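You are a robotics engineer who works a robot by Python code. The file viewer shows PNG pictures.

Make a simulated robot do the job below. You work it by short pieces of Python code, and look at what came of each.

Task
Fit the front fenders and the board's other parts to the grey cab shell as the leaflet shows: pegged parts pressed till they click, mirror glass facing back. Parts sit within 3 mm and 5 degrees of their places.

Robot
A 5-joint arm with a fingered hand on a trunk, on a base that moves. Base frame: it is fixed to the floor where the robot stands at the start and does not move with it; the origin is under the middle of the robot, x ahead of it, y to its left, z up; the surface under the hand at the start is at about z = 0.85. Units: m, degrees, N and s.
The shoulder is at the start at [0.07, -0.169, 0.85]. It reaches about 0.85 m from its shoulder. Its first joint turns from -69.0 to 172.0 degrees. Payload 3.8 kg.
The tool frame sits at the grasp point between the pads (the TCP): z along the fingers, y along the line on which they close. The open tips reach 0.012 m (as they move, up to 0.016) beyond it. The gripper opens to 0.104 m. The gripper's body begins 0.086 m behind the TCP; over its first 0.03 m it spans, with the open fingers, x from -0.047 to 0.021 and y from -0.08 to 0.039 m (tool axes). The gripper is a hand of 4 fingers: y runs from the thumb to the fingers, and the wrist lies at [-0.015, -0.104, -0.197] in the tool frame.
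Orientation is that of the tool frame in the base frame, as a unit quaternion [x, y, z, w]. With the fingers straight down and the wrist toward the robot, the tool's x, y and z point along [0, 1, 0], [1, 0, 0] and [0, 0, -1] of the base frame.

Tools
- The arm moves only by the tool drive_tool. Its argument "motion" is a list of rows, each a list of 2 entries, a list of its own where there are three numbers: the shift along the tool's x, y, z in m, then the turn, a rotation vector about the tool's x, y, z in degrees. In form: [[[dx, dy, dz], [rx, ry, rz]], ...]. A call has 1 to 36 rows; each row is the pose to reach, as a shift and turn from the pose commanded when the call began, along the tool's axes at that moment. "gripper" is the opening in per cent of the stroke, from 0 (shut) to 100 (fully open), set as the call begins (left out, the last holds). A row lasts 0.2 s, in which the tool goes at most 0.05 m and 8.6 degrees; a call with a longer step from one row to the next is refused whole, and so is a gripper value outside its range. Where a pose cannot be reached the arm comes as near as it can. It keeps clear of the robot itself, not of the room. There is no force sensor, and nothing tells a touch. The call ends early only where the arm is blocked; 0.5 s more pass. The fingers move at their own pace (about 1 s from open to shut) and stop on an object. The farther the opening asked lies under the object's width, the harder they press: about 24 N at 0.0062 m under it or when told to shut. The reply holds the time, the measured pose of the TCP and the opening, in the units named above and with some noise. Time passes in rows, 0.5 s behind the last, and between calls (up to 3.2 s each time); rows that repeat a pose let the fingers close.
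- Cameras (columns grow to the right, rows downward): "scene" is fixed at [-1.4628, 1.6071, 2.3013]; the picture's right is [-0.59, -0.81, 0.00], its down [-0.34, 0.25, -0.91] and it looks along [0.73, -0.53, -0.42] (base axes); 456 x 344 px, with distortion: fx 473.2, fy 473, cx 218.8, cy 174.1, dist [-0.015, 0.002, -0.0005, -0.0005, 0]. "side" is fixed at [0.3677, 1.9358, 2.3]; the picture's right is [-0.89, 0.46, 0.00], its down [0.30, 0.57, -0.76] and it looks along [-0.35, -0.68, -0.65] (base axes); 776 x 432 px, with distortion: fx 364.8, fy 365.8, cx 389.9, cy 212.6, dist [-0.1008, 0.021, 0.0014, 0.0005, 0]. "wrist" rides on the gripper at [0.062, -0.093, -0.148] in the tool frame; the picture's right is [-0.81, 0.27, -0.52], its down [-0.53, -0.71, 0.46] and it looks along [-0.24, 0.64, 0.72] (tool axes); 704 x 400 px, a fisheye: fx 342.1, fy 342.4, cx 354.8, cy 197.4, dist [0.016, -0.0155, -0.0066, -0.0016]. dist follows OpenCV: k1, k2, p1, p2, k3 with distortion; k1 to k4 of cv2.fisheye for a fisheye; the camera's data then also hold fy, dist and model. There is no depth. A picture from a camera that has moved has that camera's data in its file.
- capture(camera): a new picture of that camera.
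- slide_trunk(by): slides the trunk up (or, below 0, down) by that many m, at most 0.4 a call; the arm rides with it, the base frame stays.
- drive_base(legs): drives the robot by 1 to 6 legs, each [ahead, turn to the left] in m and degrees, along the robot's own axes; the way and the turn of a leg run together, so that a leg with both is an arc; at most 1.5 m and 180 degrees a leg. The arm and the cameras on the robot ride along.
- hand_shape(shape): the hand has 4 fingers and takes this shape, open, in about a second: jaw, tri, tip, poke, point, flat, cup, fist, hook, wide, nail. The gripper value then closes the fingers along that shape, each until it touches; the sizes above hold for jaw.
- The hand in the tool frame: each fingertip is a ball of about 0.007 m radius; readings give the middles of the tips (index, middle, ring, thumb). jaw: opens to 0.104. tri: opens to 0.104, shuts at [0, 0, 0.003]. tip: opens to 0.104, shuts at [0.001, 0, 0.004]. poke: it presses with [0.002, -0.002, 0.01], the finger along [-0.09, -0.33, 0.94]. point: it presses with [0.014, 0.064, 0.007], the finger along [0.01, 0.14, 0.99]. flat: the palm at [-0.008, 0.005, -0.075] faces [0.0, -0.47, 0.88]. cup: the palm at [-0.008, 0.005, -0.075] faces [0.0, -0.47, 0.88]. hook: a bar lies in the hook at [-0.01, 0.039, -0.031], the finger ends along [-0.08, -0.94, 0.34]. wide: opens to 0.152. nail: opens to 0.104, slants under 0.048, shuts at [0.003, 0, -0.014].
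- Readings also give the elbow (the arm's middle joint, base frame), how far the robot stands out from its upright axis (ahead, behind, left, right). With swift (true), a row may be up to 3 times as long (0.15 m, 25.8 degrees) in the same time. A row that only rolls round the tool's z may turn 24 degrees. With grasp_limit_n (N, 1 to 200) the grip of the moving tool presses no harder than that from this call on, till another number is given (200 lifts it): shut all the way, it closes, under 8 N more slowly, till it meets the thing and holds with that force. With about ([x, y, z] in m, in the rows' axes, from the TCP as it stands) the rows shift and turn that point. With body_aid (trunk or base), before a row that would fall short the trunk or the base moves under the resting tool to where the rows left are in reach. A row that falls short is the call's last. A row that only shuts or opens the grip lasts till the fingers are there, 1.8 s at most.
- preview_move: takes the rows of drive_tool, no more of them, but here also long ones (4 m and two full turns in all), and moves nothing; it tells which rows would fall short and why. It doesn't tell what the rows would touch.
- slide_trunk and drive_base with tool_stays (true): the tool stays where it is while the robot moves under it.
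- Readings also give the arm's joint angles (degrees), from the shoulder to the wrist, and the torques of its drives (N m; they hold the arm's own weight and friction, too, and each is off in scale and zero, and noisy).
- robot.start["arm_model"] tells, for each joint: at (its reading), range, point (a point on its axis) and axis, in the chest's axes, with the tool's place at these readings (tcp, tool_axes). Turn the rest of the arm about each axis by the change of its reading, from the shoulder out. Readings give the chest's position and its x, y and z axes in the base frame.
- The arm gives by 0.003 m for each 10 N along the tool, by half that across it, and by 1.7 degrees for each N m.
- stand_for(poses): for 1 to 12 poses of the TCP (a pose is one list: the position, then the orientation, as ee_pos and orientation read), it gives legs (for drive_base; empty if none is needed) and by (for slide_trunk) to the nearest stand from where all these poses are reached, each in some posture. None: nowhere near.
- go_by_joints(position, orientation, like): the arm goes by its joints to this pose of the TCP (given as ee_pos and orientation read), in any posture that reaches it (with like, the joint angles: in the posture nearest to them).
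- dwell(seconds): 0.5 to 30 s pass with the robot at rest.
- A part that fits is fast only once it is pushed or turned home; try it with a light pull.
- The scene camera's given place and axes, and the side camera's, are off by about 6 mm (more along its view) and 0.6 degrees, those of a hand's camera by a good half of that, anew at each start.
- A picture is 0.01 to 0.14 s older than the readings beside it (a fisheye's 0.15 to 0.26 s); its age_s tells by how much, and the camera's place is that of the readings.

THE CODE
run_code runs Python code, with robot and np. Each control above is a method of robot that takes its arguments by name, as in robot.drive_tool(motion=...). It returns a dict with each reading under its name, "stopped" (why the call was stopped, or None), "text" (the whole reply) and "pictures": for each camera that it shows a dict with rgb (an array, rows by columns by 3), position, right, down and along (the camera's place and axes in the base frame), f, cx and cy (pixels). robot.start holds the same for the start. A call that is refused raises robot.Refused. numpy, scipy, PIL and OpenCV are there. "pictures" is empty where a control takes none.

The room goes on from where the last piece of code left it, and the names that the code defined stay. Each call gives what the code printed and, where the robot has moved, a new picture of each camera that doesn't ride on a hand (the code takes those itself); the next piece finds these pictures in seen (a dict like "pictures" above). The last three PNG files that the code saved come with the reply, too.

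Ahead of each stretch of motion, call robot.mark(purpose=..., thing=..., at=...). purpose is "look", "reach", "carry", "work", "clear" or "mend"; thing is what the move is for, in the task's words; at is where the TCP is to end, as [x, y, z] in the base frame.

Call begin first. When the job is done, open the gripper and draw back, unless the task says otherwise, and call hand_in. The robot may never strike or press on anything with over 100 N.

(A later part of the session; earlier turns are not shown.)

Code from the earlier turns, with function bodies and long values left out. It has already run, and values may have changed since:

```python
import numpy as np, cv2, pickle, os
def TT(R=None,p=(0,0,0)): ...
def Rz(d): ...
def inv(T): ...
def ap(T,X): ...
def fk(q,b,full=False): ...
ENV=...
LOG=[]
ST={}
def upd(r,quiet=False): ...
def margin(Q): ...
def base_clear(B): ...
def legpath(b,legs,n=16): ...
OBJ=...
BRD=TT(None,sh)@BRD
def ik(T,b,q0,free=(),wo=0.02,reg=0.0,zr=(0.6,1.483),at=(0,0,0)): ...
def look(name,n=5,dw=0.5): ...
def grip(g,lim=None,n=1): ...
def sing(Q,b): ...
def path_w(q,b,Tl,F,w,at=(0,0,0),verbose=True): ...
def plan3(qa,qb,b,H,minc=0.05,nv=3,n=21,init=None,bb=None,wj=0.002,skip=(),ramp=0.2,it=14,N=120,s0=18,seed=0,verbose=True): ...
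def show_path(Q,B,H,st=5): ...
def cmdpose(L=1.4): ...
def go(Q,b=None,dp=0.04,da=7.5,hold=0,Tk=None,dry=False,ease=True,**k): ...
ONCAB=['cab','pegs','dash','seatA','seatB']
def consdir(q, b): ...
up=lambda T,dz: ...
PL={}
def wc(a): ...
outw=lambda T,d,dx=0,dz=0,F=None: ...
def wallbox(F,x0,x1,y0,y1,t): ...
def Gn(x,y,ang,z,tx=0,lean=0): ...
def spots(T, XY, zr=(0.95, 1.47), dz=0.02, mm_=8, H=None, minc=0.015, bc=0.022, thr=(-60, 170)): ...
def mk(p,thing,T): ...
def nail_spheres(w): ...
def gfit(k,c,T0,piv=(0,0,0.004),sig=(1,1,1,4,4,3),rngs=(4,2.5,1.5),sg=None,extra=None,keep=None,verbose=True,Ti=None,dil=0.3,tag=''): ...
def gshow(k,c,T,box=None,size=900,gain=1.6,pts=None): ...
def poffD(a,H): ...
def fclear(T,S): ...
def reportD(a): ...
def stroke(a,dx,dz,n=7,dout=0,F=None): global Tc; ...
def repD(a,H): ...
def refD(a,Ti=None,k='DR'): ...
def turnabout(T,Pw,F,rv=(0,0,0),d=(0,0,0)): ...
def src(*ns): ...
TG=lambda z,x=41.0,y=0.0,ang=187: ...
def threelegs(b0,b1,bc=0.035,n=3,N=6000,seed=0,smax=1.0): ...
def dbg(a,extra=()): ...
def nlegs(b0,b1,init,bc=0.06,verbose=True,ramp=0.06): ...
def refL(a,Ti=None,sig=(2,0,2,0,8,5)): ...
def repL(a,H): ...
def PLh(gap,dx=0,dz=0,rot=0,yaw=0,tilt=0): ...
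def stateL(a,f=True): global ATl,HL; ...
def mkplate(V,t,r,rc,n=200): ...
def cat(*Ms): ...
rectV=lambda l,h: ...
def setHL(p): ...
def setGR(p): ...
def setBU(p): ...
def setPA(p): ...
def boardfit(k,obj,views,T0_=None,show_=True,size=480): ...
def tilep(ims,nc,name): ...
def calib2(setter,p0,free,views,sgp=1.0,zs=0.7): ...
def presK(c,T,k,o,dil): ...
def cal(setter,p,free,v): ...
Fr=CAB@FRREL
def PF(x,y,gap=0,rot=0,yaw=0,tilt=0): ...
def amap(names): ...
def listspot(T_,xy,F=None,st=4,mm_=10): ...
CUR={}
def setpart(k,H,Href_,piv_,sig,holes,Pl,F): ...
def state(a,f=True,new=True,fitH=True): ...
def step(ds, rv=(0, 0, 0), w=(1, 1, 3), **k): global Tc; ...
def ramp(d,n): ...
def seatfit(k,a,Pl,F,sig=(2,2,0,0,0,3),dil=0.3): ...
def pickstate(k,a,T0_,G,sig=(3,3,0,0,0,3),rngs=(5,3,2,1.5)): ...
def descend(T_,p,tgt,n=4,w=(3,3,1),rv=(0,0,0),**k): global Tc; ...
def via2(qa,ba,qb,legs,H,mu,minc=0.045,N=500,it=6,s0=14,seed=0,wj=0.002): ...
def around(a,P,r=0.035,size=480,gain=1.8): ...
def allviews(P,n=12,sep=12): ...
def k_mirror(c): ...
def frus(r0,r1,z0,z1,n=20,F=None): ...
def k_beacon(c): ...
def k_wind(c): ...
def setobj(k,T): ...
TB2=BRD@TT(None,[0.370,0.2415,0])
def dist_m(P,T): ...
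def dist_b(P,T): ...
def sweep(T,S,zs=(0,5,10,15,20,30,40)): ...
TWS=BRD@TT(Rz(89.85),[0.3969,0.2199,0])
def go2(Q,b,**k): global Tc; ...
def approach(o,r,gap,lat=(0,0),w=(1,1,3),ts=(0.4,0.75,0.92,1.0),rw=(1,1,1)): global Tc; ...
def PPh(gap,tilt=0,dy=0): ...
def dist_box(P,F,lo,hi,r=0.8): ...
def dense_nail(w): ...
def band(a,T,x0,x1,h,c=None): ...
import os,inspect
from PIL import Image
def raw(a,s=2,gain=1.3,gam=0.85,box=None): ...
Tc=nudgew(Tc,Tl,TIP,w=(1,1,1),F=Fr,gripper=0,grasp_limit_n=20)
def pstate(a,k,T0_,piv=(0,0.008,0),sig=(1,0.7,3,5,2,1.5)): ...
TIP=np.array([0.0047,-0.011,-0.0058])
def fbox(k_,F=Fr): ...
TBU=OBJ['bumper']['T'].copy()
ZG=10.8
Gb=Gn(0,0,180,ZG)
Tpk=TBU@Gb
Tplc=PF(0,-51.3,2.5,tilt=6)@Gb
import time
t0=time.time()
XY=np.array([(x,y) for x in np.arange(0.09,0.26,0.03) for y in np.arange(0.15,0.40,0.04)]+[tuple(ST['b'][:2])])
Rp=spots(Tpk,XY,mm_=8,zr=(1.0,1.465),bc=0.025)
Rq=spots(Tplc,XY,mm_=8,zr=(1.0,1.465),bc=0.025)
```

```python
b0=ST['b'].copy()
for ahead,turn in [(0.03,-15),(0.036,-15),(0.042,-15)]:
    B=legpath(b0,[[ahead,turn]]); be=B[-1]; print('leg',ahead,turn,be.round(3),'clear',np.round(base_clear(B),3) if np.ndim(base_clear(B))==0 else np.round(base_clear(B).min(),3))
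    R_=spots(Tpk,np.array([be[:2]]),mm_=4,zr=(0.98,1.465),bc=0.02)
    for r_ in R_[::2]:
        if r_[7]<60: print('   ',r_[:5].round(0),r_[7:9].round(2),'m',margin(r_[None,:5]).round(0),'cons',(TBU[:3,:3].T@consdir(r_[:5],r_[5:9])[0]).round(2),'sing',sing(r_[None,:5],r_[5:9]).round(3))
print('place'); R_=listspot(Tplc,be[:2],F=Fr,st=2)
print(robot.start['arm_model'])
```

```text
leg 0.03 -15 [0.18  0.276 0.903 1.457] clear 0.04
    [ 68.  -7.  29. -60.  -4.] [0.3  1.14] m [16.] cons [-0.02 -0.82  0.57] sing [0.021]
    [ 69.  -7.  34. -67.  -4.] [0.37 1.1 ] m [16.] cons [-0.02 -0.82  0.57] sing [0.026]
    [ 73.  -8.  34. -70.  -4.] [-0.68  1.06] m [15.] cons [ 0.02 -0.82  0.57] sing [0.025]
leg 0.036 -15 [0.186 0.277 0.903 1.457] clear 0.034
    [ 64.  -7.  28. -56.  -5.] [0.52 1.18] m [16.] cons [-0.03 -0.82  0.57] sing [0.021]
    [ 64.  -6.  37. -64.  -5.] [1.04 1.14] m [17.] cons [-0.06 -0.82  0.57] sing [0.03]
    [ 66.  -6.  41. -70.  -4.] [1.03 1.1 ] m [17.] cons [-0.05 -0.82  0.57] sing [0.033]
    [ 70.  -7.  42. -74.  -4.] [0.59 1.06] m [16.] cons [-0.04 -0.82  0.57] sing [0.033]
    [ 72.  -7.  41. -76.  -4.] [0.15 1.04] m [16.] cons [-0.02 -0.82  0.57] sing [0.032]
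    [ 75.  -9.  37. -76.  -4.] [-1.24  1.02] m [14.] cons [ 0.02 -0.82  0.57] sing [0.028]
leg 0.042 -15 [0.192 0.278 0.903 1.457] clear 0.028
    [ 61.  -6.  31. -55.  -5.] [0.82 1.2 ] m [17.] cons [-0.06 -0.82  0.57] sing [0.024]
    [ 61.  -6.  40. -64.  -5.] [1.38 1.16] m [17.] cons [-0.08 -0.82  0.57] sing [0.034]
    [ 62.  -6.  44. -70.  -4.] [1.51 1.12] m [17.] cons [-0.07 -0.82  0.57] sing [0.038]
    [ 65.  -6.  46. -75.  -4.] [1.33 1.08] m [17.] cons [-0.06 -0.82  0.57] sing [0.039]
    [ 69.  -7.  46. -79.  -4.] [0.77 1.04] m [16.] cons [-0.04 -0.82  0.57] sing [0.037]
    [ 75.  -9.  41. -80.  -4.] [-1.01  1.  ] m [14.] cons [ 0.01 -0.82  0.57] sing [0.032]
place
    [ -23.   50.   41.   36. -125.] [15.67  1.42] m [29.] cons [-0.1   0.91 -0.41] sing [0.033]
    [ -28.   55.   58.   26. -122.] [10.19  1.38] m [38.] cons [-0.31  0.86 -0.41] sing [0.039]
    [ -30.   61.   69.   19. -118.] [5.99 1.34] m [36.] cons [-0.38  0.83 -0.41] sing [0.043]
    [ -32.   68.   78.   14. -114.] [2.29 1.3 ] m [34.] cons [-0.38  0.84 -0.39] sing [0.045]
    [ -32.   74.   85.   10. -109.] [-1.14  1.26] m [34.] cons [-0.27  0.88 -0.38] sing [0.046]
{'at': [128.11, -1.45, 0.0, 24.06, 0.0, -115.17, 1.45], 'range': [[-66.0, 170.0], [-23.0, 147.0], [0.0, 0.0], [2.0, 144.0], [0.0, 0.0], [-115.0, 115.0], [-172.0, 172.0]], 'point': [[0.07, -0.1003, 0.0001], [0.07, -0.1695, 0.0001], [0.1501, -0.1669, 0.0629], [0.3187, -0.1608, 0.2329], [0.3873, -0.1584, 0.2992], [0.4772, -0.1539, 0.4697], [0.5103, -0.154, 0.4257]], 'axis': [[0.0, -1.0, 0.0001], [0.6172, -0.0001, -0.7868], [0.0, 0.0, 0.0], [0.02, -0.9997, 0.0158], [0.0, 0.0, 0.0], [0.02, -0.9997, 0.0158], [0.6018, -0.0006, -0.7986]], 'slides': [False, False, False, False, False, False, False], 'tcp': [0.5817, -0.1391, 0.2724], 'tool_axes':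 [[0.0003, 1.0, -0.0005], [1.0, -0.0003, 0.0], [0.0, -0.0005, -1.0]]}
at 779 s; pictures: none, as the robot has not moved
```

```python
b0=ST['bb'].copy(); legs=[[0.038,-15.0]]; B=legpath(ST['b'],legs); be=B[-1].copy()
be[3]=1.15
qs=ik(Tpk,be,np.array([63,-6,38,-64,-5.]),free=[3]); print(qs)
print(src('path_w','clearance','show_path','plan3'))
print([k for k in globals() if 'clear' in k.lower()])
```

```text
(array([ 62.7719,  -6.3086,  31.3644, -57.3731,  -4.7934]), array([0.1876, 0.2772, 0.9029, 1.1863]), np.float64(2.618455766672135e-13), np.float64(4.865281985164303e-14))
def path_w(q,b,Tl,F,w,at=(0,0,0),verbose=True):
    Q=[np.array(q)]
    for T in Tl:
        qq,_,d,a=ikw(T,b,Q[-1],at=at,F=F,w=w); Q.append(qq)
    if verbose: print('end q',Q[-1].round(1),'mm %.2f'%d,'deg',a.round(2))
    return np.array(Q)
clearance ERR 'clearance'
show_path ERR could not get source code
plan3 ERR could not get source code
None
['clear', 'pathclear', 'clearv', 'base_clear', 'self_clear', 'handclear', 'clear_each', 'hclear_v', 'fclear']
at 779 s; pictures: none, as the robot has not moved
```

```python
qpk,bpk=qs[0],qs[1].copy(); bpk[3]=1.16
qpk=ik(up(Tpk,0),bpk,qpk)[0]; print(qpk, ik(Tpk,bpk,qpk)[2:])
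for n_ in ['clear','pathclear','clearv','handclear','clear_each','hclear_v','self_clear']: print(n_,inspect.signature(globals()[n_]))
Hs=nail_spheres(0.029)
q0=ik(Tc,b0,ST['q'],at=TIP)[0]
Q1=path_w(q0,b0,[outw(Tc,d,0,dz,Fr) for d,dz in ((5,0),(15,2),(30,6),(50,14))],Fr,(0.3,0.3,0.3),at=TIP)
print(Q1.round(0))
res=plan3(Q1[-1],qpk,b0,Hs,minc=0.05)
print(type(res), [getattr(x,'shape',x) for x in res] if isinstance(res,tuple) else res.shape)
```

```text
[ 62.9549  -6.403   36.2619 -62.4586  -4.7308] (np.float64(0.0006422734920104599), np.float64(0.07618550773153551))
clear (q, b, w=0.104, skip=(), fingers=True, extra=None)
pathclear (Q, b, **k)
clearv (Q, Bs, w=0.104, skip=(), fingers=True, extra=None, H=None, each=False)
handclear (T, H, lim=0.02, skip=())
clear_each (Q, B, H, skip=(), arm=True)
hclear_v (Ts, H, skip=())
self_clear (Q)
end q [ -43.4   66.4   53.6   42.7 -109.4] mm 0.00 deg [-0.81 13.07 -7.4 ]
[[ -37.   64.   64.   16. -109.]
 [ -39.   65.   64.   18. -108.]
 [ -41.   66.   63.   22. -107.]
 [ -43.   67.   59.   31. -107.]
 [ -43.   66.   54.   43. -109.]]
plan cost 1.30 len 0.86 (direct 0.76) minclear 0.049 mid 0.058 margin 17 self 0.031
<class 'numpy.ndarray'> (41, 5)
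at 779 s; pictures: none, as the robot has not moved
```

```python
Qa=np.r_[Q1,res[1:]]
print(show_path(Qa,np.tile(b0,(len(Qa),1)),Hs,st=4))
Bl=legpath(ST['b'],legs); print(show_path(np.tile(qpk,(len(Bl),1)),Bl,Hs,st=5))
Bt=np.tile(bpk,(8,1)); Bt[:,3]=np.linspace(1.457,1.22,8); print(show_path(np.tile(qpk,(8,1)),Bt,Hs,st=1))
```

```text
[[ -37.      64.      64.      16.    -109.       0.658   -0.274    1.001   -0.001]
 [ -43.      66.      54.      43.    -109.       0.607   -0.276    1.016    0.049]
 [ -41.      58.      65.      41.    -100.       0.599   -0.179    0.984    0.053]
 [ -33.      48.      73.      34.     -89.       0.631   -0.104    0.971    0.062]
 [ -23.      38.      77.      22.     -78.       0.689   -0.042    0.968    0.063]
 [ -10.      28.      78.       9.     -66.       0.756    0.016    0.971    0.071]
 [   2.      20.      77.      -5.     -54.       0.818    0.078    0.98     0.097]
 [  15.      13.      73.     -19.     -42.       0.867    0.144    0.993    0.128]
 [  26.       8.      66.     -31.     -30.       0.9      0.211    1.011    0.134]
 [  38.       3.      57.     -42.     -20.       0.918    0.275    1.036    0.15 ]
 [  49.      -1.      47.     -52.     -11.       0.921    0.341    1.076    0.155]
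 [  63.      -6.      36.     -62.      -5.       0.91     0.413    1.147    0.08 ]]
len 0.91 {'c_floor': 0.0104, 'c_front': 0.003, 'c_sideL': 0.0367, 'c_fpL': 0.0435, 'c_brkL': 0.0535, 'c_fpR': 0.0574, 'dash': 0.0224, 'dashk': 0.0448, 'p_m1': 0.058, 'a_wheel': 0.038, 'a_F2a': 0.0433, 'a_doorL': 0.0473, 'a_hl1': 0.0176, 'a_hl2': 0.0381, 'a_grille': 0.0047, 'a_panel': -0.0014} self 0.031 margin 17
None
[[ 63.     -6.     36.    -62.     -5.      0.908   0.413   1.149   0.079]
 [ 63.     -6.     36.    -62.     -5.      0.93    0.349   1.149   0.076]
 [ 63.     -6.     36.    -62.     -5.      0.946   0.284   1.149   0.075]
 [ 63.     -6.     36.    -62.     -5.      0.956   0.217   1.149   0.075]]
len 0.20 {} self 0.034 margin 17
None
[[ 63.     -6.     36.    -62.     -5.      0.956   0.217   1.15    0.075]
 [ 63.     -6.     36.    -62.     -5.      0.956   0.217   1.116   0.108]
 [ 63.     -6.     36.    -62.     -5.      0.956   0.217   1.082   0.127]
 [ 63.     -6.     36.    -62.     -5.      0.956   0.217   1.048   0.127]
 [ 63.     -6.     36.    -62.     -5.      0.956   0.217   1.014   0.116]
 [ 63.     -6.     36.    -62.     -5.      0.956   0.217   0.98    0.084]
 [ 63.     -6.     36.    -62.     -5.      0.956   0.217   0.947   0.055]
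 [ 63.     -6.     36.    -62.     -5.      0.956   0.217   0.913   0.026]]
len 0.24 {'wind': 0.0265, 'p_bumper': 0.0538, 'p_roof': 0.0569, 'p_bc2': 0.0553} self 0.034 margin 17
None
at 779 s; pictures: none, as the robot has not moved
```

```python
mk('clear','front panel',fk(Q1[-1],b0))
Tc=go(Q1,b0,Tk=Tc,da=7.8)
mk('reach','bumper',Tpk)
go2(np.r_[Q1[-1:],res[1:]],b0,gripper=28)
r_=upd(robot.drive_base(legs=legs))
Tc=cmdpose(); ST['bb']=ST['b'].copy()
print(ik(Tpk,ST['b'],ST['q'],free=[3]))
look('w295'); Image.fromarray(raw('w295')).save('a.png')
```

```text
rows 4 t 780.3 None q [ -43.5   66.5   53.9   42.4 -109.5] w 0.0 tq [-0.17 12.57  1.01  0.5  -0.09] err [ 0.91 -0.52  0.67] []
rows 27 t 786.2 None q [ 63.6  -6.5  35.5 -62.5  -4.6] w 0.028 tq [20.71 -0.73  8.01  0.97  0.03] err [ 1.2   0.57 -2.3 ] []
t 787.6 stop None tcp [0.9572, 0.2234, 1.1509] q [ 63.5  -6.5  35.6 -62.5  -4.6] b [0.1875 0.2788 1.0658 1.4554] w 0.028 tq [20.87  0.19  7.64  0.95 -0.02]
(array([ 63.5215,  -6.2002,  39.6888, -66.4318,  -4.6396]), array([0.1875, 0.2788, 1.0658, 1.1373]), np.float64(0.001004617702506457), np.float64(0.03584308588647294))
at 788 s; pictures: scene, side, a.png
```

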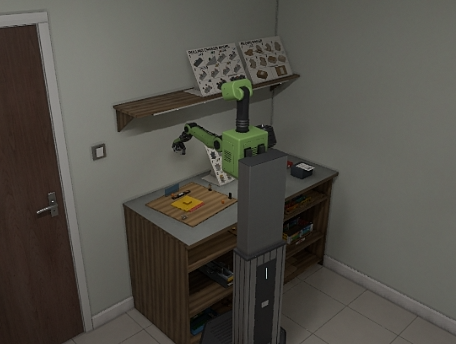

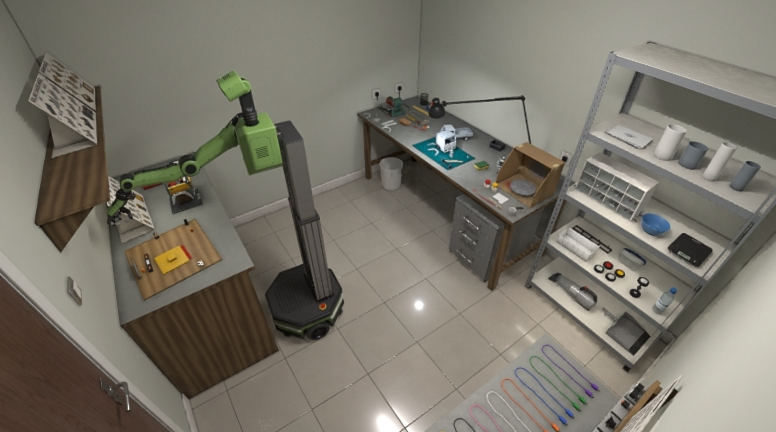

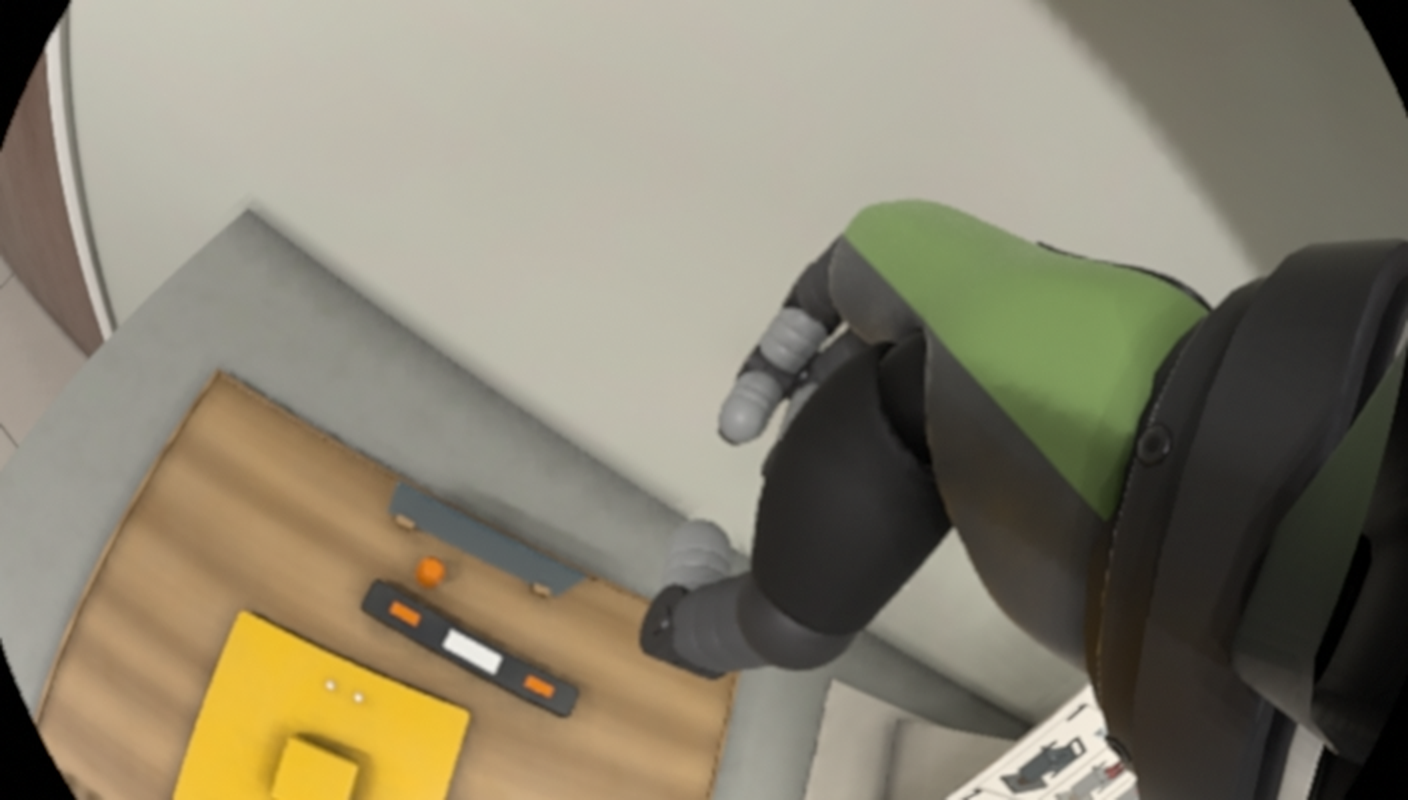

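```python
bq=ST['b'].copy(); Bt=np.tile(bq,(5,1)); Bt[:,3]=bq[3]-np.array([0.24,0.26,0.28,0.29,0.298]); show_path(np.tile(ST['q'],(5,1)),Bt,Hs,st=1)
r_=upd(robot.slide_trunk(by=-0.248))
Tc=cmdpose(); ST['bb']=ST['b'].copy()
look('w296'); base_=LOG[-2:]
T_,p,r=pickstate('BU','w296',TBU,Gb,sig=(4,4,0,0,0,3),rngs=(8,5,3,2,1.5))
Image.fromarray(gshow('BU',wc('w296'),T_,size=1200)).save('a.png'); Image.fromarray(raw('w296')).save('b.png')
```

```text
[[ 64.     -6.     35.    -62.     -5.      0.958   0.223   0.908   0.021]
 [ 64.     -6.     35.    -62.     -5.      0.958   0.223   0.888   0.008]
 [ 64.     -6.     35.    -62.     -5.      0.958   0.223   0.868   0.   ]
 [ 64.     -6.     35.    -62.     -5.      0.958   0.223   0.858   0.   ]
 [ 64.     -6.     35.    -62.     -5.      0.958   0.223   0.85    0.   ]]
len 0.06 {'bench': 0.0069, 'board': 0.0003, 'wind': 0.0001, 'p_bumper': 0.0007, 'p_roof': 0.0004, 'p_roofb': 0.0526, 'p_bc2': 0.0226} self 0.034 margin 16
t 791.7 stop None tcp [0.9566, 0.222, 0.9026] q [ 63.4  -6.5  35.9 -62.7  -4.6] b [0.1892 0.2778 1.0772 1.2054] w 0.028 tq [19.67 -1.21  8.28  0.95  0.  ]
 gfit w296 n 135 92 med 0.21 0.24 d [-2.13 -1.33  0.  ] dil [0.32 0.03 0.13] sd [0.07 0.06 0.09]
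w296 pinch at [ 5.59 -0.97 60.9 ] deg [ 0.06 -0.13  0.32] tips [0.0018, 0.0225, -0.0144] [0.0027, -0.0219, -0.0148] w 0.028 F [0. 0. 0.]
at 792 s; pictures: scene, side, a.png, b.png
```

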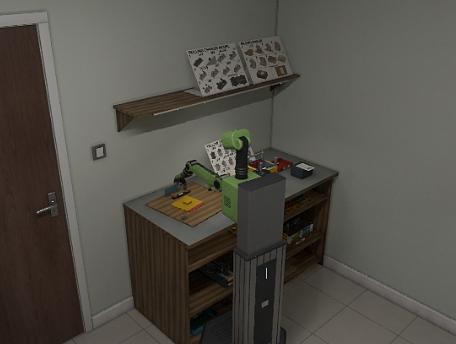

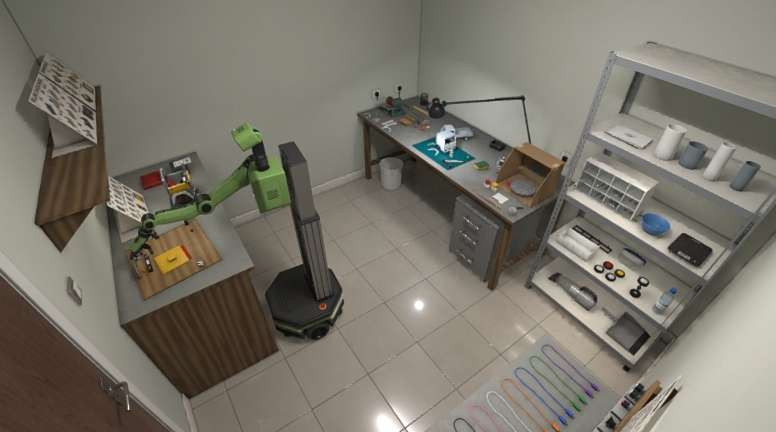

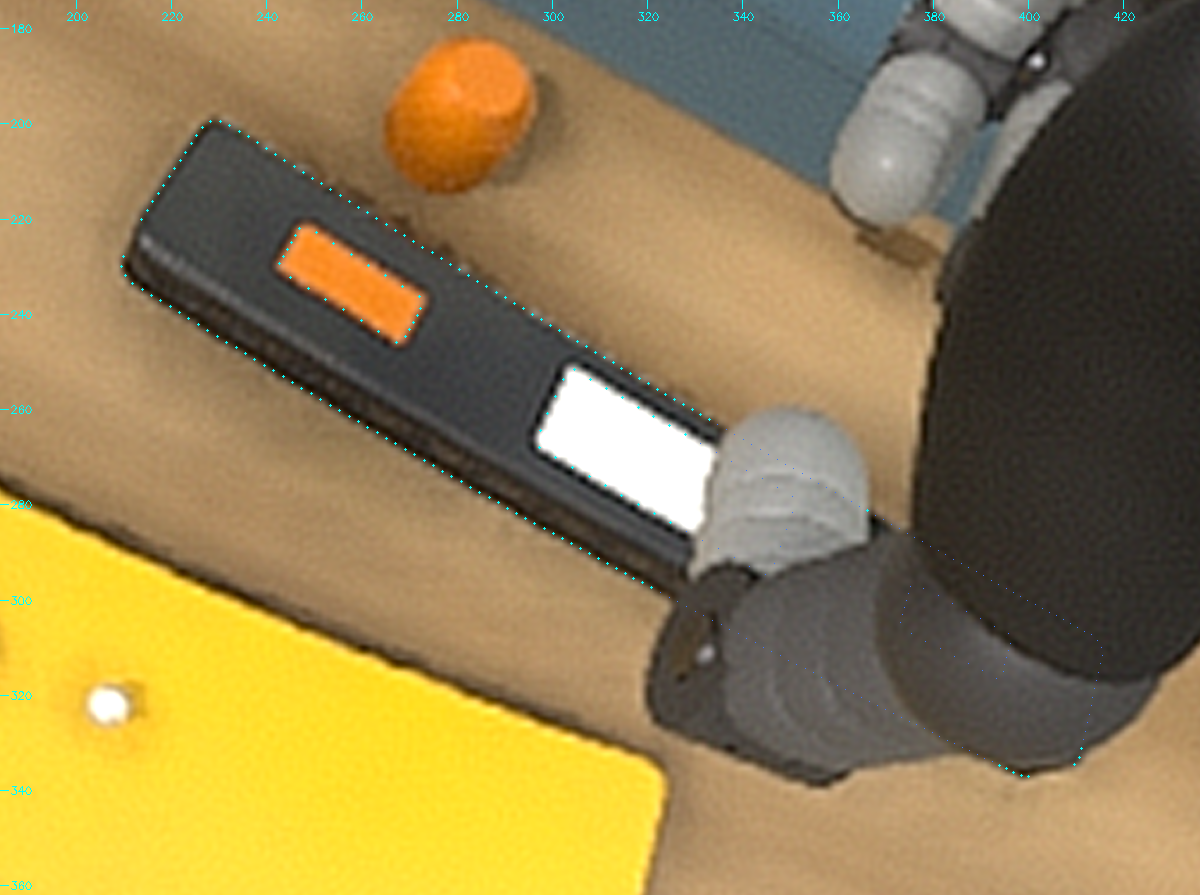

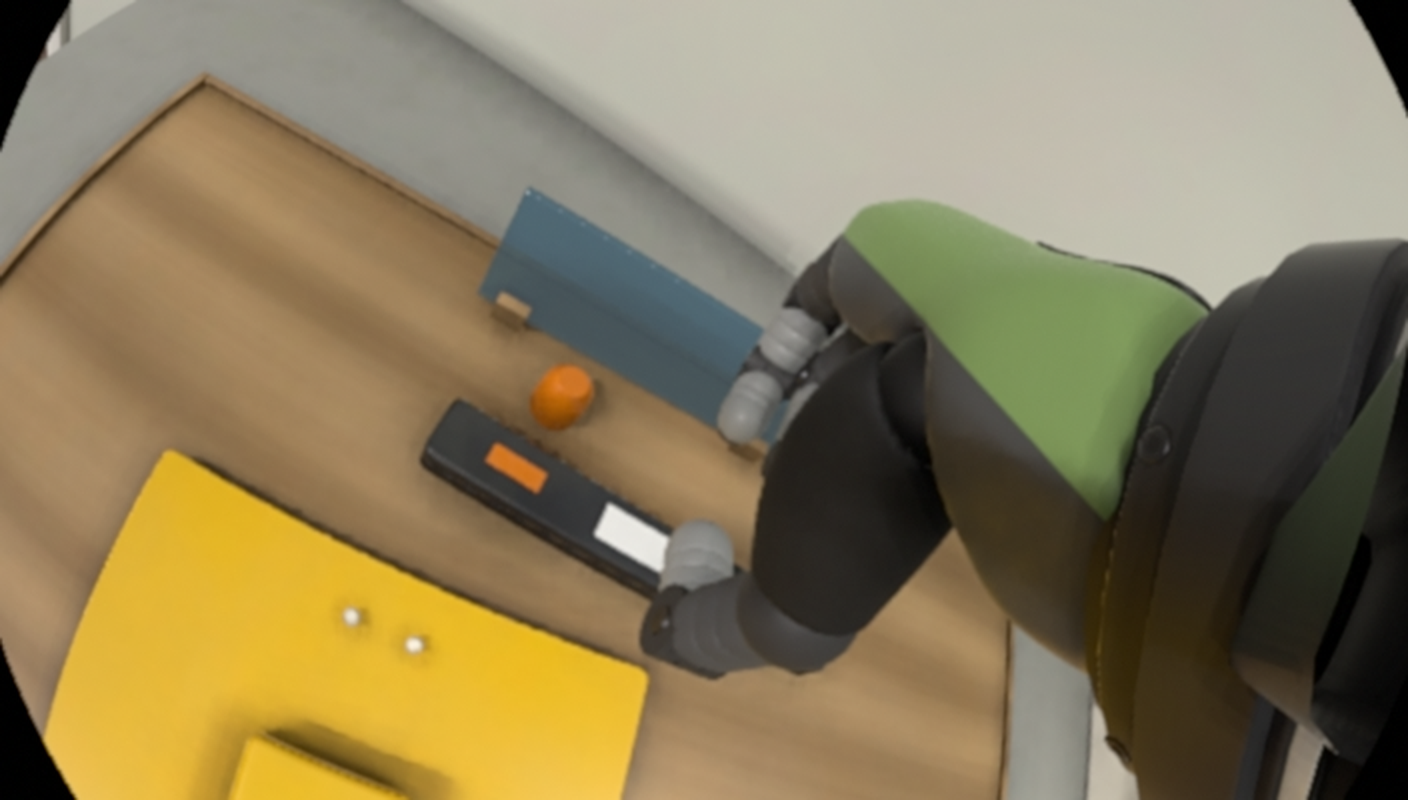

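```python
print(fbox('wind',BRD),fbox('p_roof',BRD))
TR=OBJ['roof']['T']
for w_ in (0.028,0.0165):
  S=nail_spheres(w_)
  for x_,tx in ((0,0),(0,4),(0,-4)):
    Tg=TBU@Gn(x_,0,180,ZG,tx=tx); P=sweep(Tg,S,zs=(0,5,10,15,20,30,40,50))
    print(w_,x_,tx,'ws',dist_box(P,TWS,(-64.1,-1.33,0),(64.1,1.33,54.5)).round(1),'roof',dist_box(P,TR,(-71.7,-77.2,0),(71.7,77.2,7.9)).round(1),'bc2',dist_b(P,TB2).round(1))
S=nail_spheres(0.028); i=np.argsort(-(S[:,1]+S[:,3]))[:8]; print((S[i]*1000).round(1))
print(ST['r'].get('text','')[-600:])
```

```text
(array([396.9, 219.9,  27.5]), array([64.5,  3. , 27.5])) (array([212.3, 260.2,   3.7]), array([82.8, 77.7,  4.5]))
0.028 0 0 ws 5.5 roof 2.3 bc2 28.5
0.028 0 4 ws 3.8 roof 4.4 bc2 28.0
0.028 0 -4 ws 7.3 roof 0.2 bc2 28.9
0.0165 0 0 ws 8.9 roof 4.6 bc2 28.0
0.0165 0 4 ws 7.2 roof 6.9 bc2 27.4
0.0165 0 -4 ws 10.8 roof 2.4 bc2 28.8
[[  4.   47.6 -40.    8.5]
 [  3.5  43.7 -34.2   8.5]
 [  3.   39.9 -28.3   8.5]
 [  6.   35.7 -50.    9.5]
 [  2.5  36.  -22.5   6.8]
 [  7.3  31.3 -47.3  10. ]
 [  2.5  31.  -19.6   6.8]
 [-12.   28.  -34.    9.5]]
rientation: [0.639, 0.769, 0.0, -0.003]
gripper_width: 0.028
shape: nail
fingertips: [[0.0018, 0.0225, -0.0144], [-0.0085, -0.0046, -0.0471], [-0.0247, -0.0064, -0.055], [0.0027, -0.0219, -0.0148]]
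joint angles: [63.5, -6.5, 0.0, 35.6, 0.0, -62.6, -4.6]
joint torques: [20.53, -0.31, -0.37, 7.74, 0.01, 0.87, 0.08]
elbow: [0.5795, 0.1552, 1.0844]
trunk travel left (down, up): [-0.659, 0.281]
robot x, y, heading: [0.1888, 0.2773, 1.2]
stands out: [0.83, 0.272, 0.309, 0.309]
chest position: [0.1894, 0.2777, 1.2054]
chest axes: [[0.9998, 0.0188, 0.0], [-0.0188, 0.9998, 0.0001], [0.0, -0.0001, 1.0]]
at 792 s; pictures: none, as the robot has not moved
```

```python
descend(T_,p,(0,0.3,23),n=4,w=(3,3,1))
look('w297'); T_,p,r=pickstate('BU','w297',T_,Gb)
Image.fromarray(raw('w297',s=4,box=(190,130,500,370))).save('a.png')
```

```text
end q [ 62.3  -6.   30.7 -56.4  -4.5] mm 0.00 deg [-0.    0.1  -0.61]
nudge t 793.5 None w 0.028 tq [19.76 -0.41  8.34  0.72  0.02] []
 gfit w297 n 142 95 med 0.28 0.35 d [ 0.46  1.09 -0.  ] dil [0.31 0.06 0.01] sd [0.05 0.07 0.09]
w297 pinch at [-0.44 -0.55 22.17] deg [ 0.16 -0.01 -0.38] tips [0.0018, 0.0225, -0.0144] [0.0027, -0.0219, -0.0148] w 0.028 F [-1.  -0.4  0.6]
at 794 s; pictures: scene, side, a.png
```

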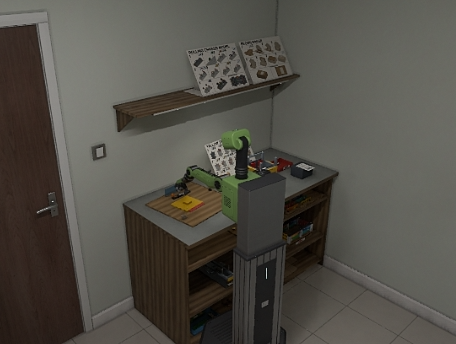

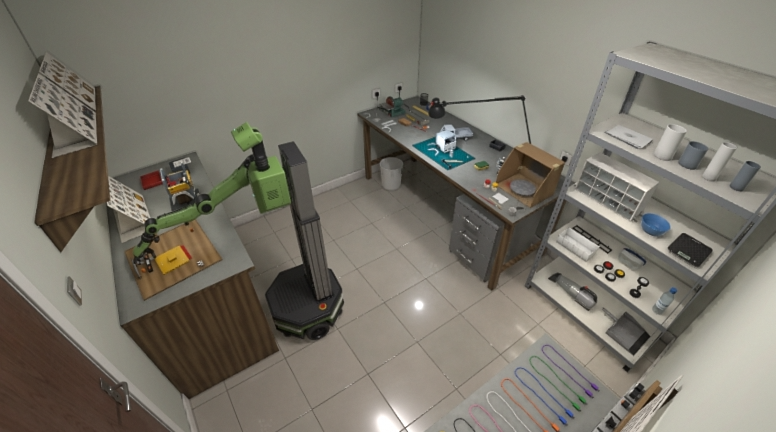

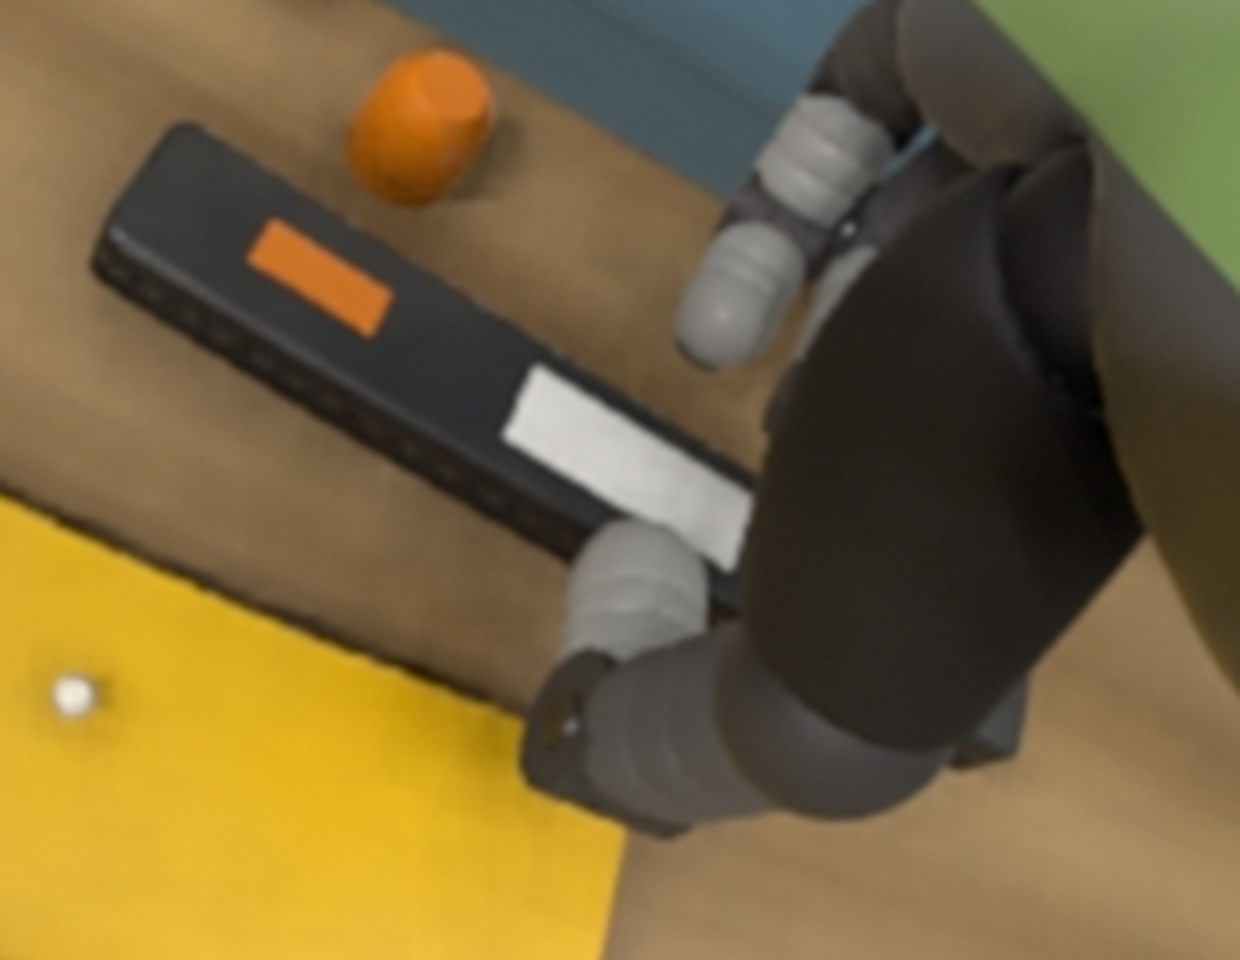

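```python
_=pickstate('BU','w297',T_,Gb,sig=(3,3,3,0,0,3))
descend(T_,p,(0,0.2,10.4),n=2,w=(3,3,1))
look('w298'); T_,p,r=pickstate('BU','w298',T_,Gb); _=pickstate('BU','w298',T_,Gb,sig=(3,3,3,0,0,3))
Image.fromarray(raw('w298',s=4,box=(190,130,500,370))).save('a.png')
```

```text
gfit w297 n 142 95 med 0.27 0.33 d [ 0.04  0.21  0.33 -0.01] dil [ 0.22  0.06 -0.05] sd [0.06 0.19 0.27 0.09]
w297 pinch at [-0.48 -0.75 21.84] deg [ 0.16 -0.01 -0.37] tips [0.0018, 0.0225, -0.0144] [0.0027, -0.0219, -0.0148] w 0.028 F [-1.  -0.4  0.6]
end q [ 62.3  -6.   28.3 -54.   -4.5] mm 0.00 deg [-0.    0.   -0.02]
nudge t 794.7 None w 0.0281 tq [18.2  -0.62  7.49  0.65  0.04] []
 gfit w298 n 143 94 med 0.25 0.34 d [-1.6  -0.81 -0.06] dil [0.47 0.02 0.02] sd [0.05 0.06 0.09]
w298 pinch at [-0.17  0.65 12.29] deg [ 0.16  0.11 -0.43] tips [0.0018, 0.0225, -0.0144] [0.0018, -0.0229, -0.0148] w 0.029 F [ 0.   0.3 -2.4]
 gfit w298 n 143 94 med 0.25 0.31 d [0.06 0.26 0.39 0.01] dil [ 0.34  0.04 -0.04] sd [0.06 0.18 0.23 0.09]
w298 pinch at [-0.23  0.38 11.91] deg [ 0.16  0.11 -0.44] tips [0.0018, 0.0225, -0.0144] [0.0018, -0.0229, -0.0148] w 0.029 F [ 0.   0.3 -2.4]
at 795 s; pictures: scene, side, a.png
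```

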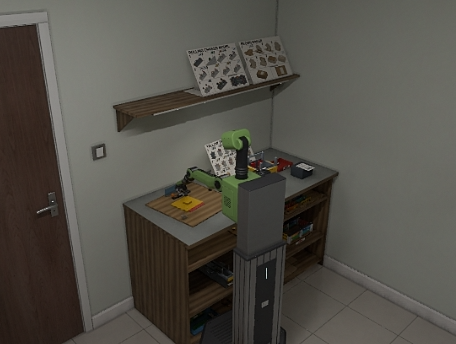

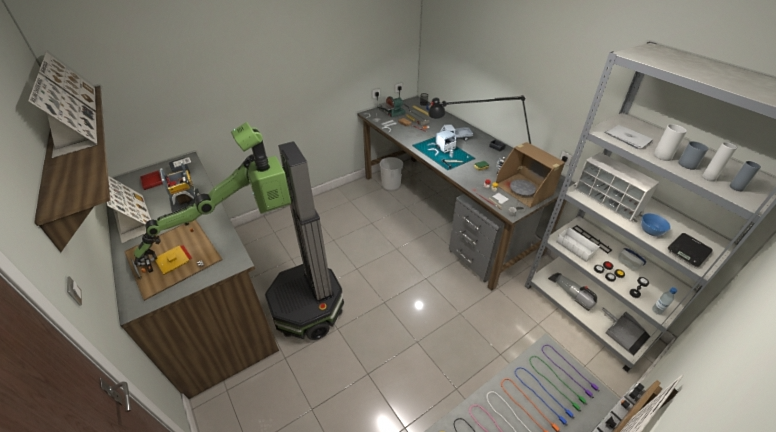

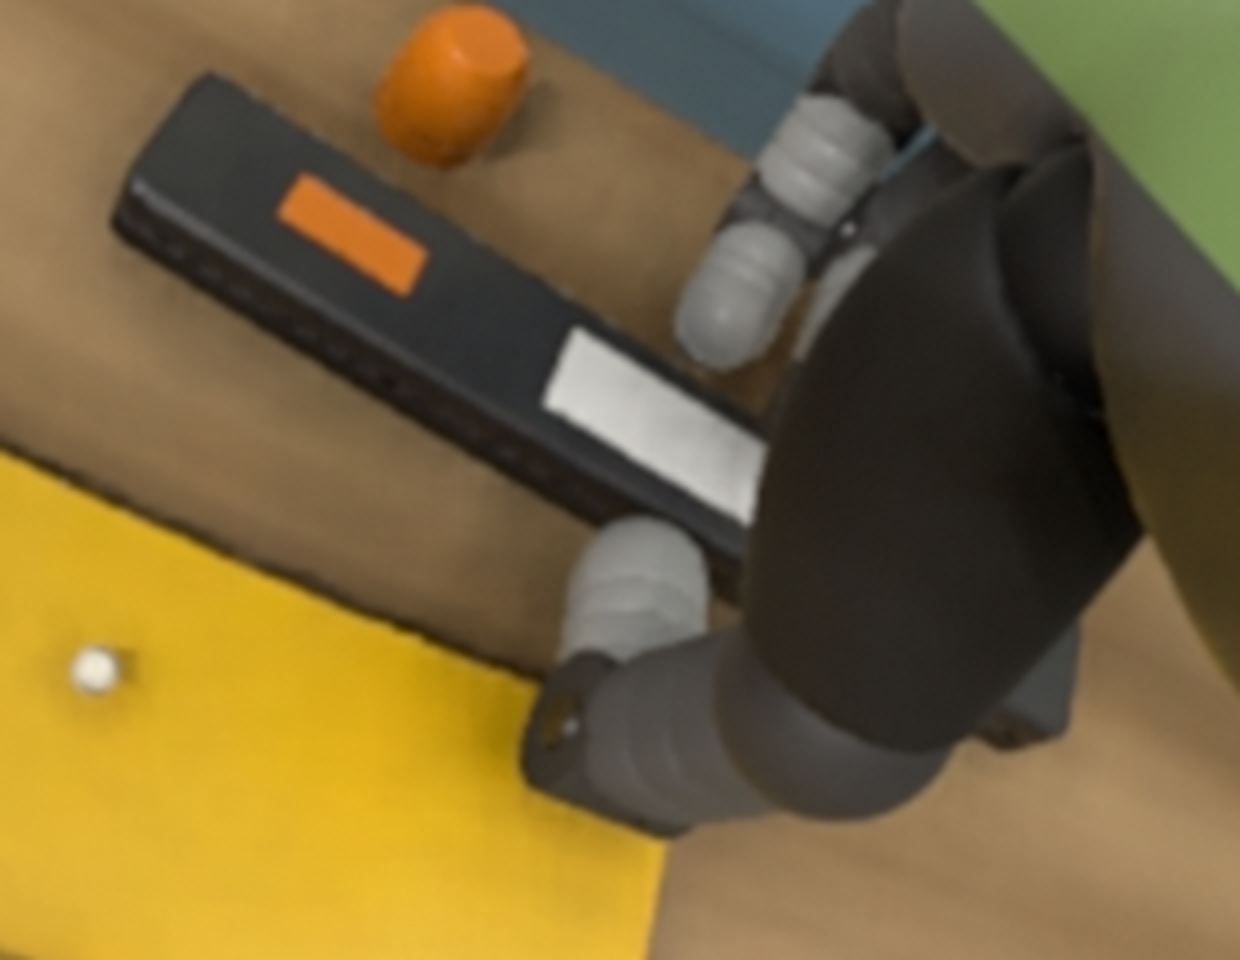

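```python
grip(0,20)
look('w299'); T2_,p,r=pickstate('BU','w299',T_,Gb); T3_,_,_=pickstate('BU','w299',T_,Gb,sig=(3,3,3,0,3,3))
Image.fromarray(raw('w299',s=4,box=(190,130,500,370))).save('a.png')
```

```text
grip t 796.3 w 0.0163 tips [0.0031, 0.0152, -0.0143] [0.002, -0.0168, -0.0149] None
 gfit w299 n 66 45 med 0.54 0.37 d [4.37 0.83 0.26] dil [-0.07 -0.06 -0.07] sd [0.07 0.12 0.17]
w299 pinch at [-3.19 -1.16 11.2 ] deg [ 0.05  0.05 -0.68] tips [0.0085, 0.0141, -0.0143] [0.0027, -0.0167, -0.014] w 0.0146 F [-0.6  0.1 -1.3]
 gfit w299 n 53 20 med 0.35 0.51 d [ 1.06 -0.12 -1.57 -1.08  0.74] dil [-0.19 -0.19 -0.11] sd [0.25 0.65 0.94 0.53 0.35]
w299 pinch at [ 0.27 -0.23 12.77] deg [ 0.05  1.13 -1.16] tips [0.0085, 0.0141, -0.0143] [0.0027, -0.0167, -0.014] w 0.0146 F [-0.6  0.1 -1.3]
at 797 s; pictures: scene, side, a.png
```

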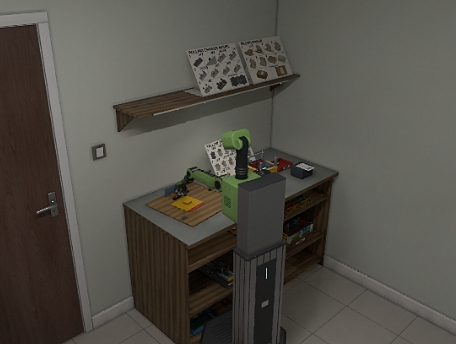

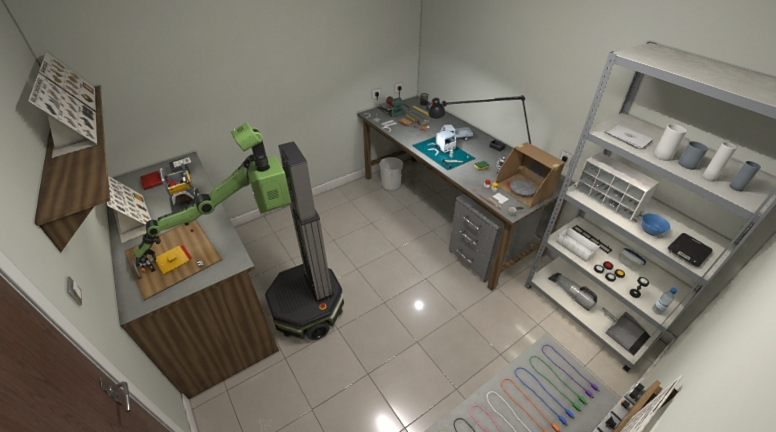

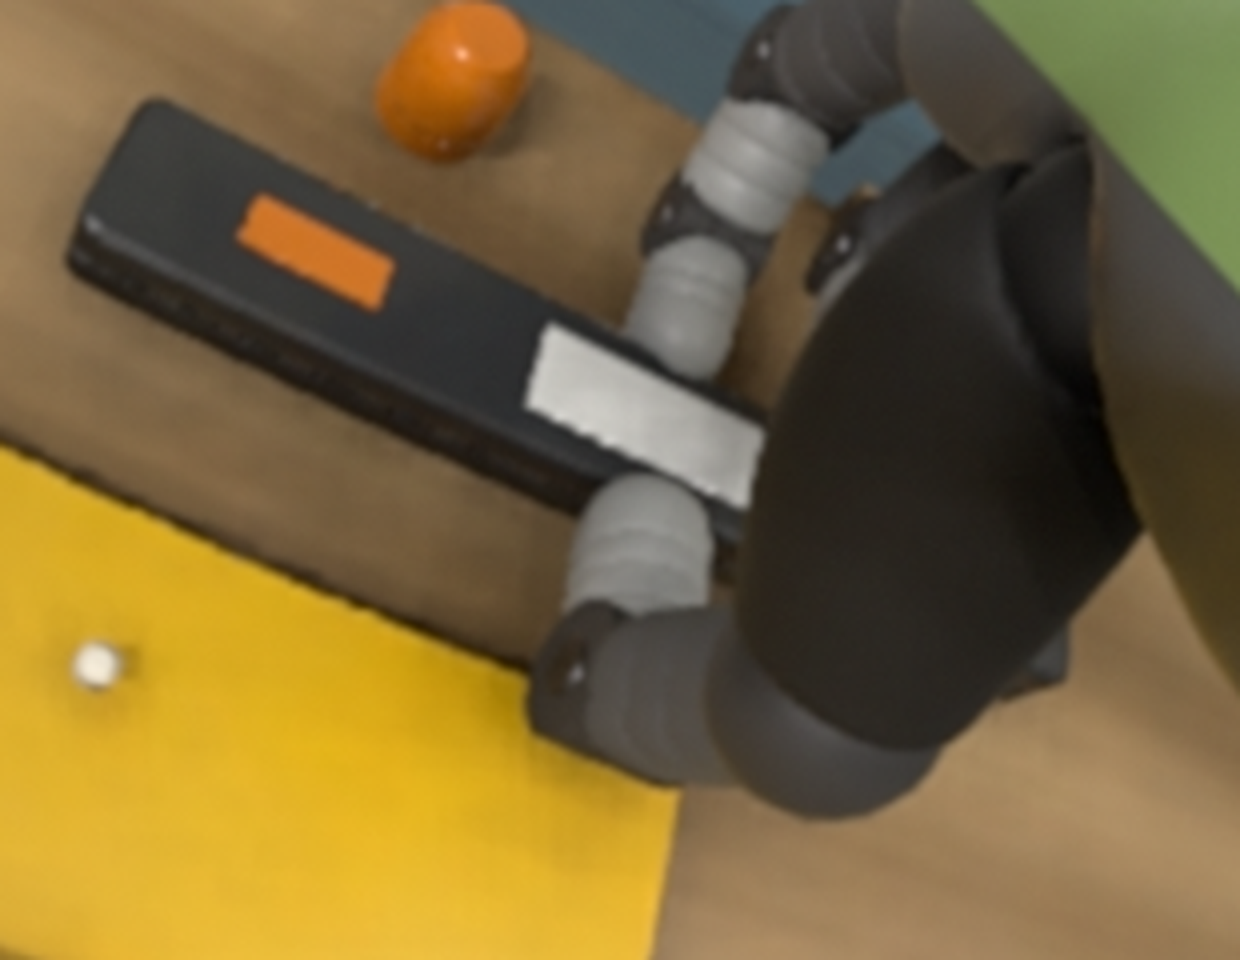

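```python
look('w300'); print(ST['r']['fingertips'],ST['r']['gripper_width'])
for a in ('w299','w300'):
    best=None
    for ang in (-9,-6,6,9):
        for dx in (2,5):
            try:
                Tt=gfit('BU',wc(a),T_@TT(Rz(ang),[dx/1000,0,0]),piv=(0,0,0.005),sig=(3,3,0,0,0,3),rngs=(5,3,2,1.5),tag=f'{a} {ang} {dx}')
            except Exception as e: print(e)
```

```text
[[0.0076, 0.0138, -0.0134], [-0.0087, -0.0042, -0.0577], [-0.0248, -0.0052, -0.065], [0.0035, -0.0157, -0.0157]] 0.0139
 gfit w299 -9 2 n 33 23 med 0.47 0.62 d [ 0.68  0.37 -1.02] dil [-0.01 -0.    0.01] sd [0.22 0.16 0.22]
 gfit w299 -9 5 n 38 28 med 0.63 0.81 d [-0.82  0.48 -0.93] dil [-0.17  0.08 -0.02] sd [0.21 0.18 0.25]
 gfit w299 -6 2 n 38 23 med 0.41 0.59 d [2.4  0.27 0.63] dil [0.18 0.09 0.08] sd [0.14 0.22 0.34]
 gfit w299 -6 5 n 36 23 med 0.47 0.61 d [-0.54  1.22 -0.23] dil [ 0.02 -0.36  0.15] sd [0.15 0.23 0.42]
 gfit w299 6 2 n 121 88 med 0.23 0.43 d [ 2.38 -0.78  0.34] dil [ 0.44 -0.15  0.11] sd [0.05 0.09 0.11]
 gfit w299 6 5 n 122 88 med 0.24 0.43 d [-0.6  -0.47  0.34] dil [ 0.45 -0.15  0.12] sd [0.05 0.08 0.1 ]
 gfit w299 9 2 n 121 88 med 0.24 0.39 d [ 2.34 -0.92 -2.65] dil [ 0.44 -0.15  0.11] sd [0.05 0.08 0.1 ]
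 gfit w299 9 5 n 121 88 med 0.24 0.39 d [-0.63 -0.44 -2.66] dil [ 0.45 -0.15  0.11] sd [0.05 0.08 0.1 ]
 gfit w300 -9 2 n 32 24 med 0.35 0.39 d [1.17 0.79 0.22] dil [0.   0.24 0.18] sd [0.22 0.16 0.21]
 gfit w300 -9 5 n 36 28 med 0.45 0.55 d [-0.17  1.16 -0.69] dil [-0.03 -0.    0.07] sd [0.19 0.15 0.21]
 gfit w300 -6 2 n 34 24 med 0.32 0.35 d [ 1.07  0.77 -2.74] dil [0.07 0.25 0.11] sd [0.19 0.14 0.18]
 gfit w300 -6 5 n 39 26 med 0.45 0.68 d [-0.86  1.78 -1.52] dil [-0.13 -0.24 -1.09] sd [0.21 0.15 0.27]
 gfit w300 6 2 n 119 79 med 0.21 0.32 d [ 2.3  -1.08  2.24] dil [ 0.36 -0.06  0.06] sd [0.05 0.09 0.11]
 gfit w300 6 5 n 119 79 med 0.21 0.30 d [-0.69 -0.77  2.24] dil [ 0.37 -0.05  0.06] sd [0.05 0.09 0.11]
 gfit w300 9 2 n 119 79 med 0.22 0.31 d [ 2.25 -1.2  -0.76] dil [ 0.36 -0.06  0.05] sd [0.05 0.09 0.11]
 gfit w300 9 5 n 119 79 med 0.22 0.30 d [-0.72 -0.74 -0.75] dil [ 0.36 -0.06  0.06] sd [0.05 0.09 0.11]
at 797 s; pictures: scene, side
```

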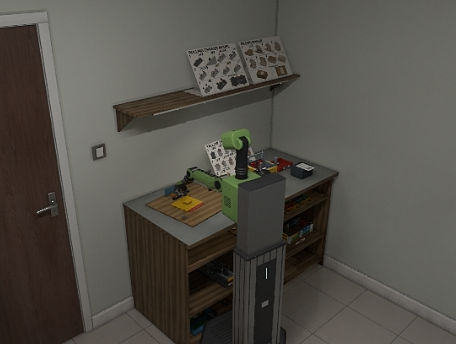

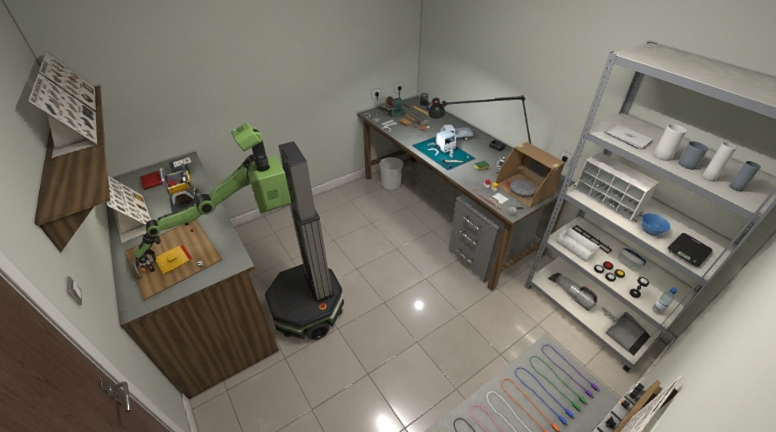

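```python
look('w301'); print(ST['r']['fingertips'],ST['r']['gripper_width'])
Tt=gfit('BU',wc('w301'),T_@TT(Rz(9),[0.005,0,0]),piv=(0,0,0.005),sig=(3,3,0,0,0,3),rngs=(5,3,2,1.5),tag='w301')
T3_,p,r=pickstate('BU','w301',Tt,Gb,sig=(3,3,3,6,3,3))
Image.fromarray(gshow('BU',wc('w301'),T3_,size=1200)).save('a.png')
```

```text
[[0.0076, 0.0138, -0.0134], [-0.0089, -0.0033, -0.0587], [-0.0243, -0.0048, -0.0665], [0.0044, -0.0158, -0.0147]] 0.0138
 gfit w301 n 122 81 med 0.31 0.43 d [-0.13  2.21 -2.55] dil [ 0.   -0.1  -0.07] sd [0.05 0.1  0.13]
 gfit w301 n 120 86 med 0.19 0.27 d [-0.21 -0.74 -1.51  4.44 -0.53  0.11] dil [0.57 0.34 0.22] sd [0.09 0.28 0.41 0.67 0.23 0.17]
w301 pinch at [-2.88  1.25 11.34] deg [-4.4   0.24 -6.82] tips [0.0076, 0.0138, -0.0134] [0.0044, -0.0158, -0.0147] w 0.0138 F [-0.9  0.2 -2. ]
at 798 s; pictures: scene, side, a.png
```

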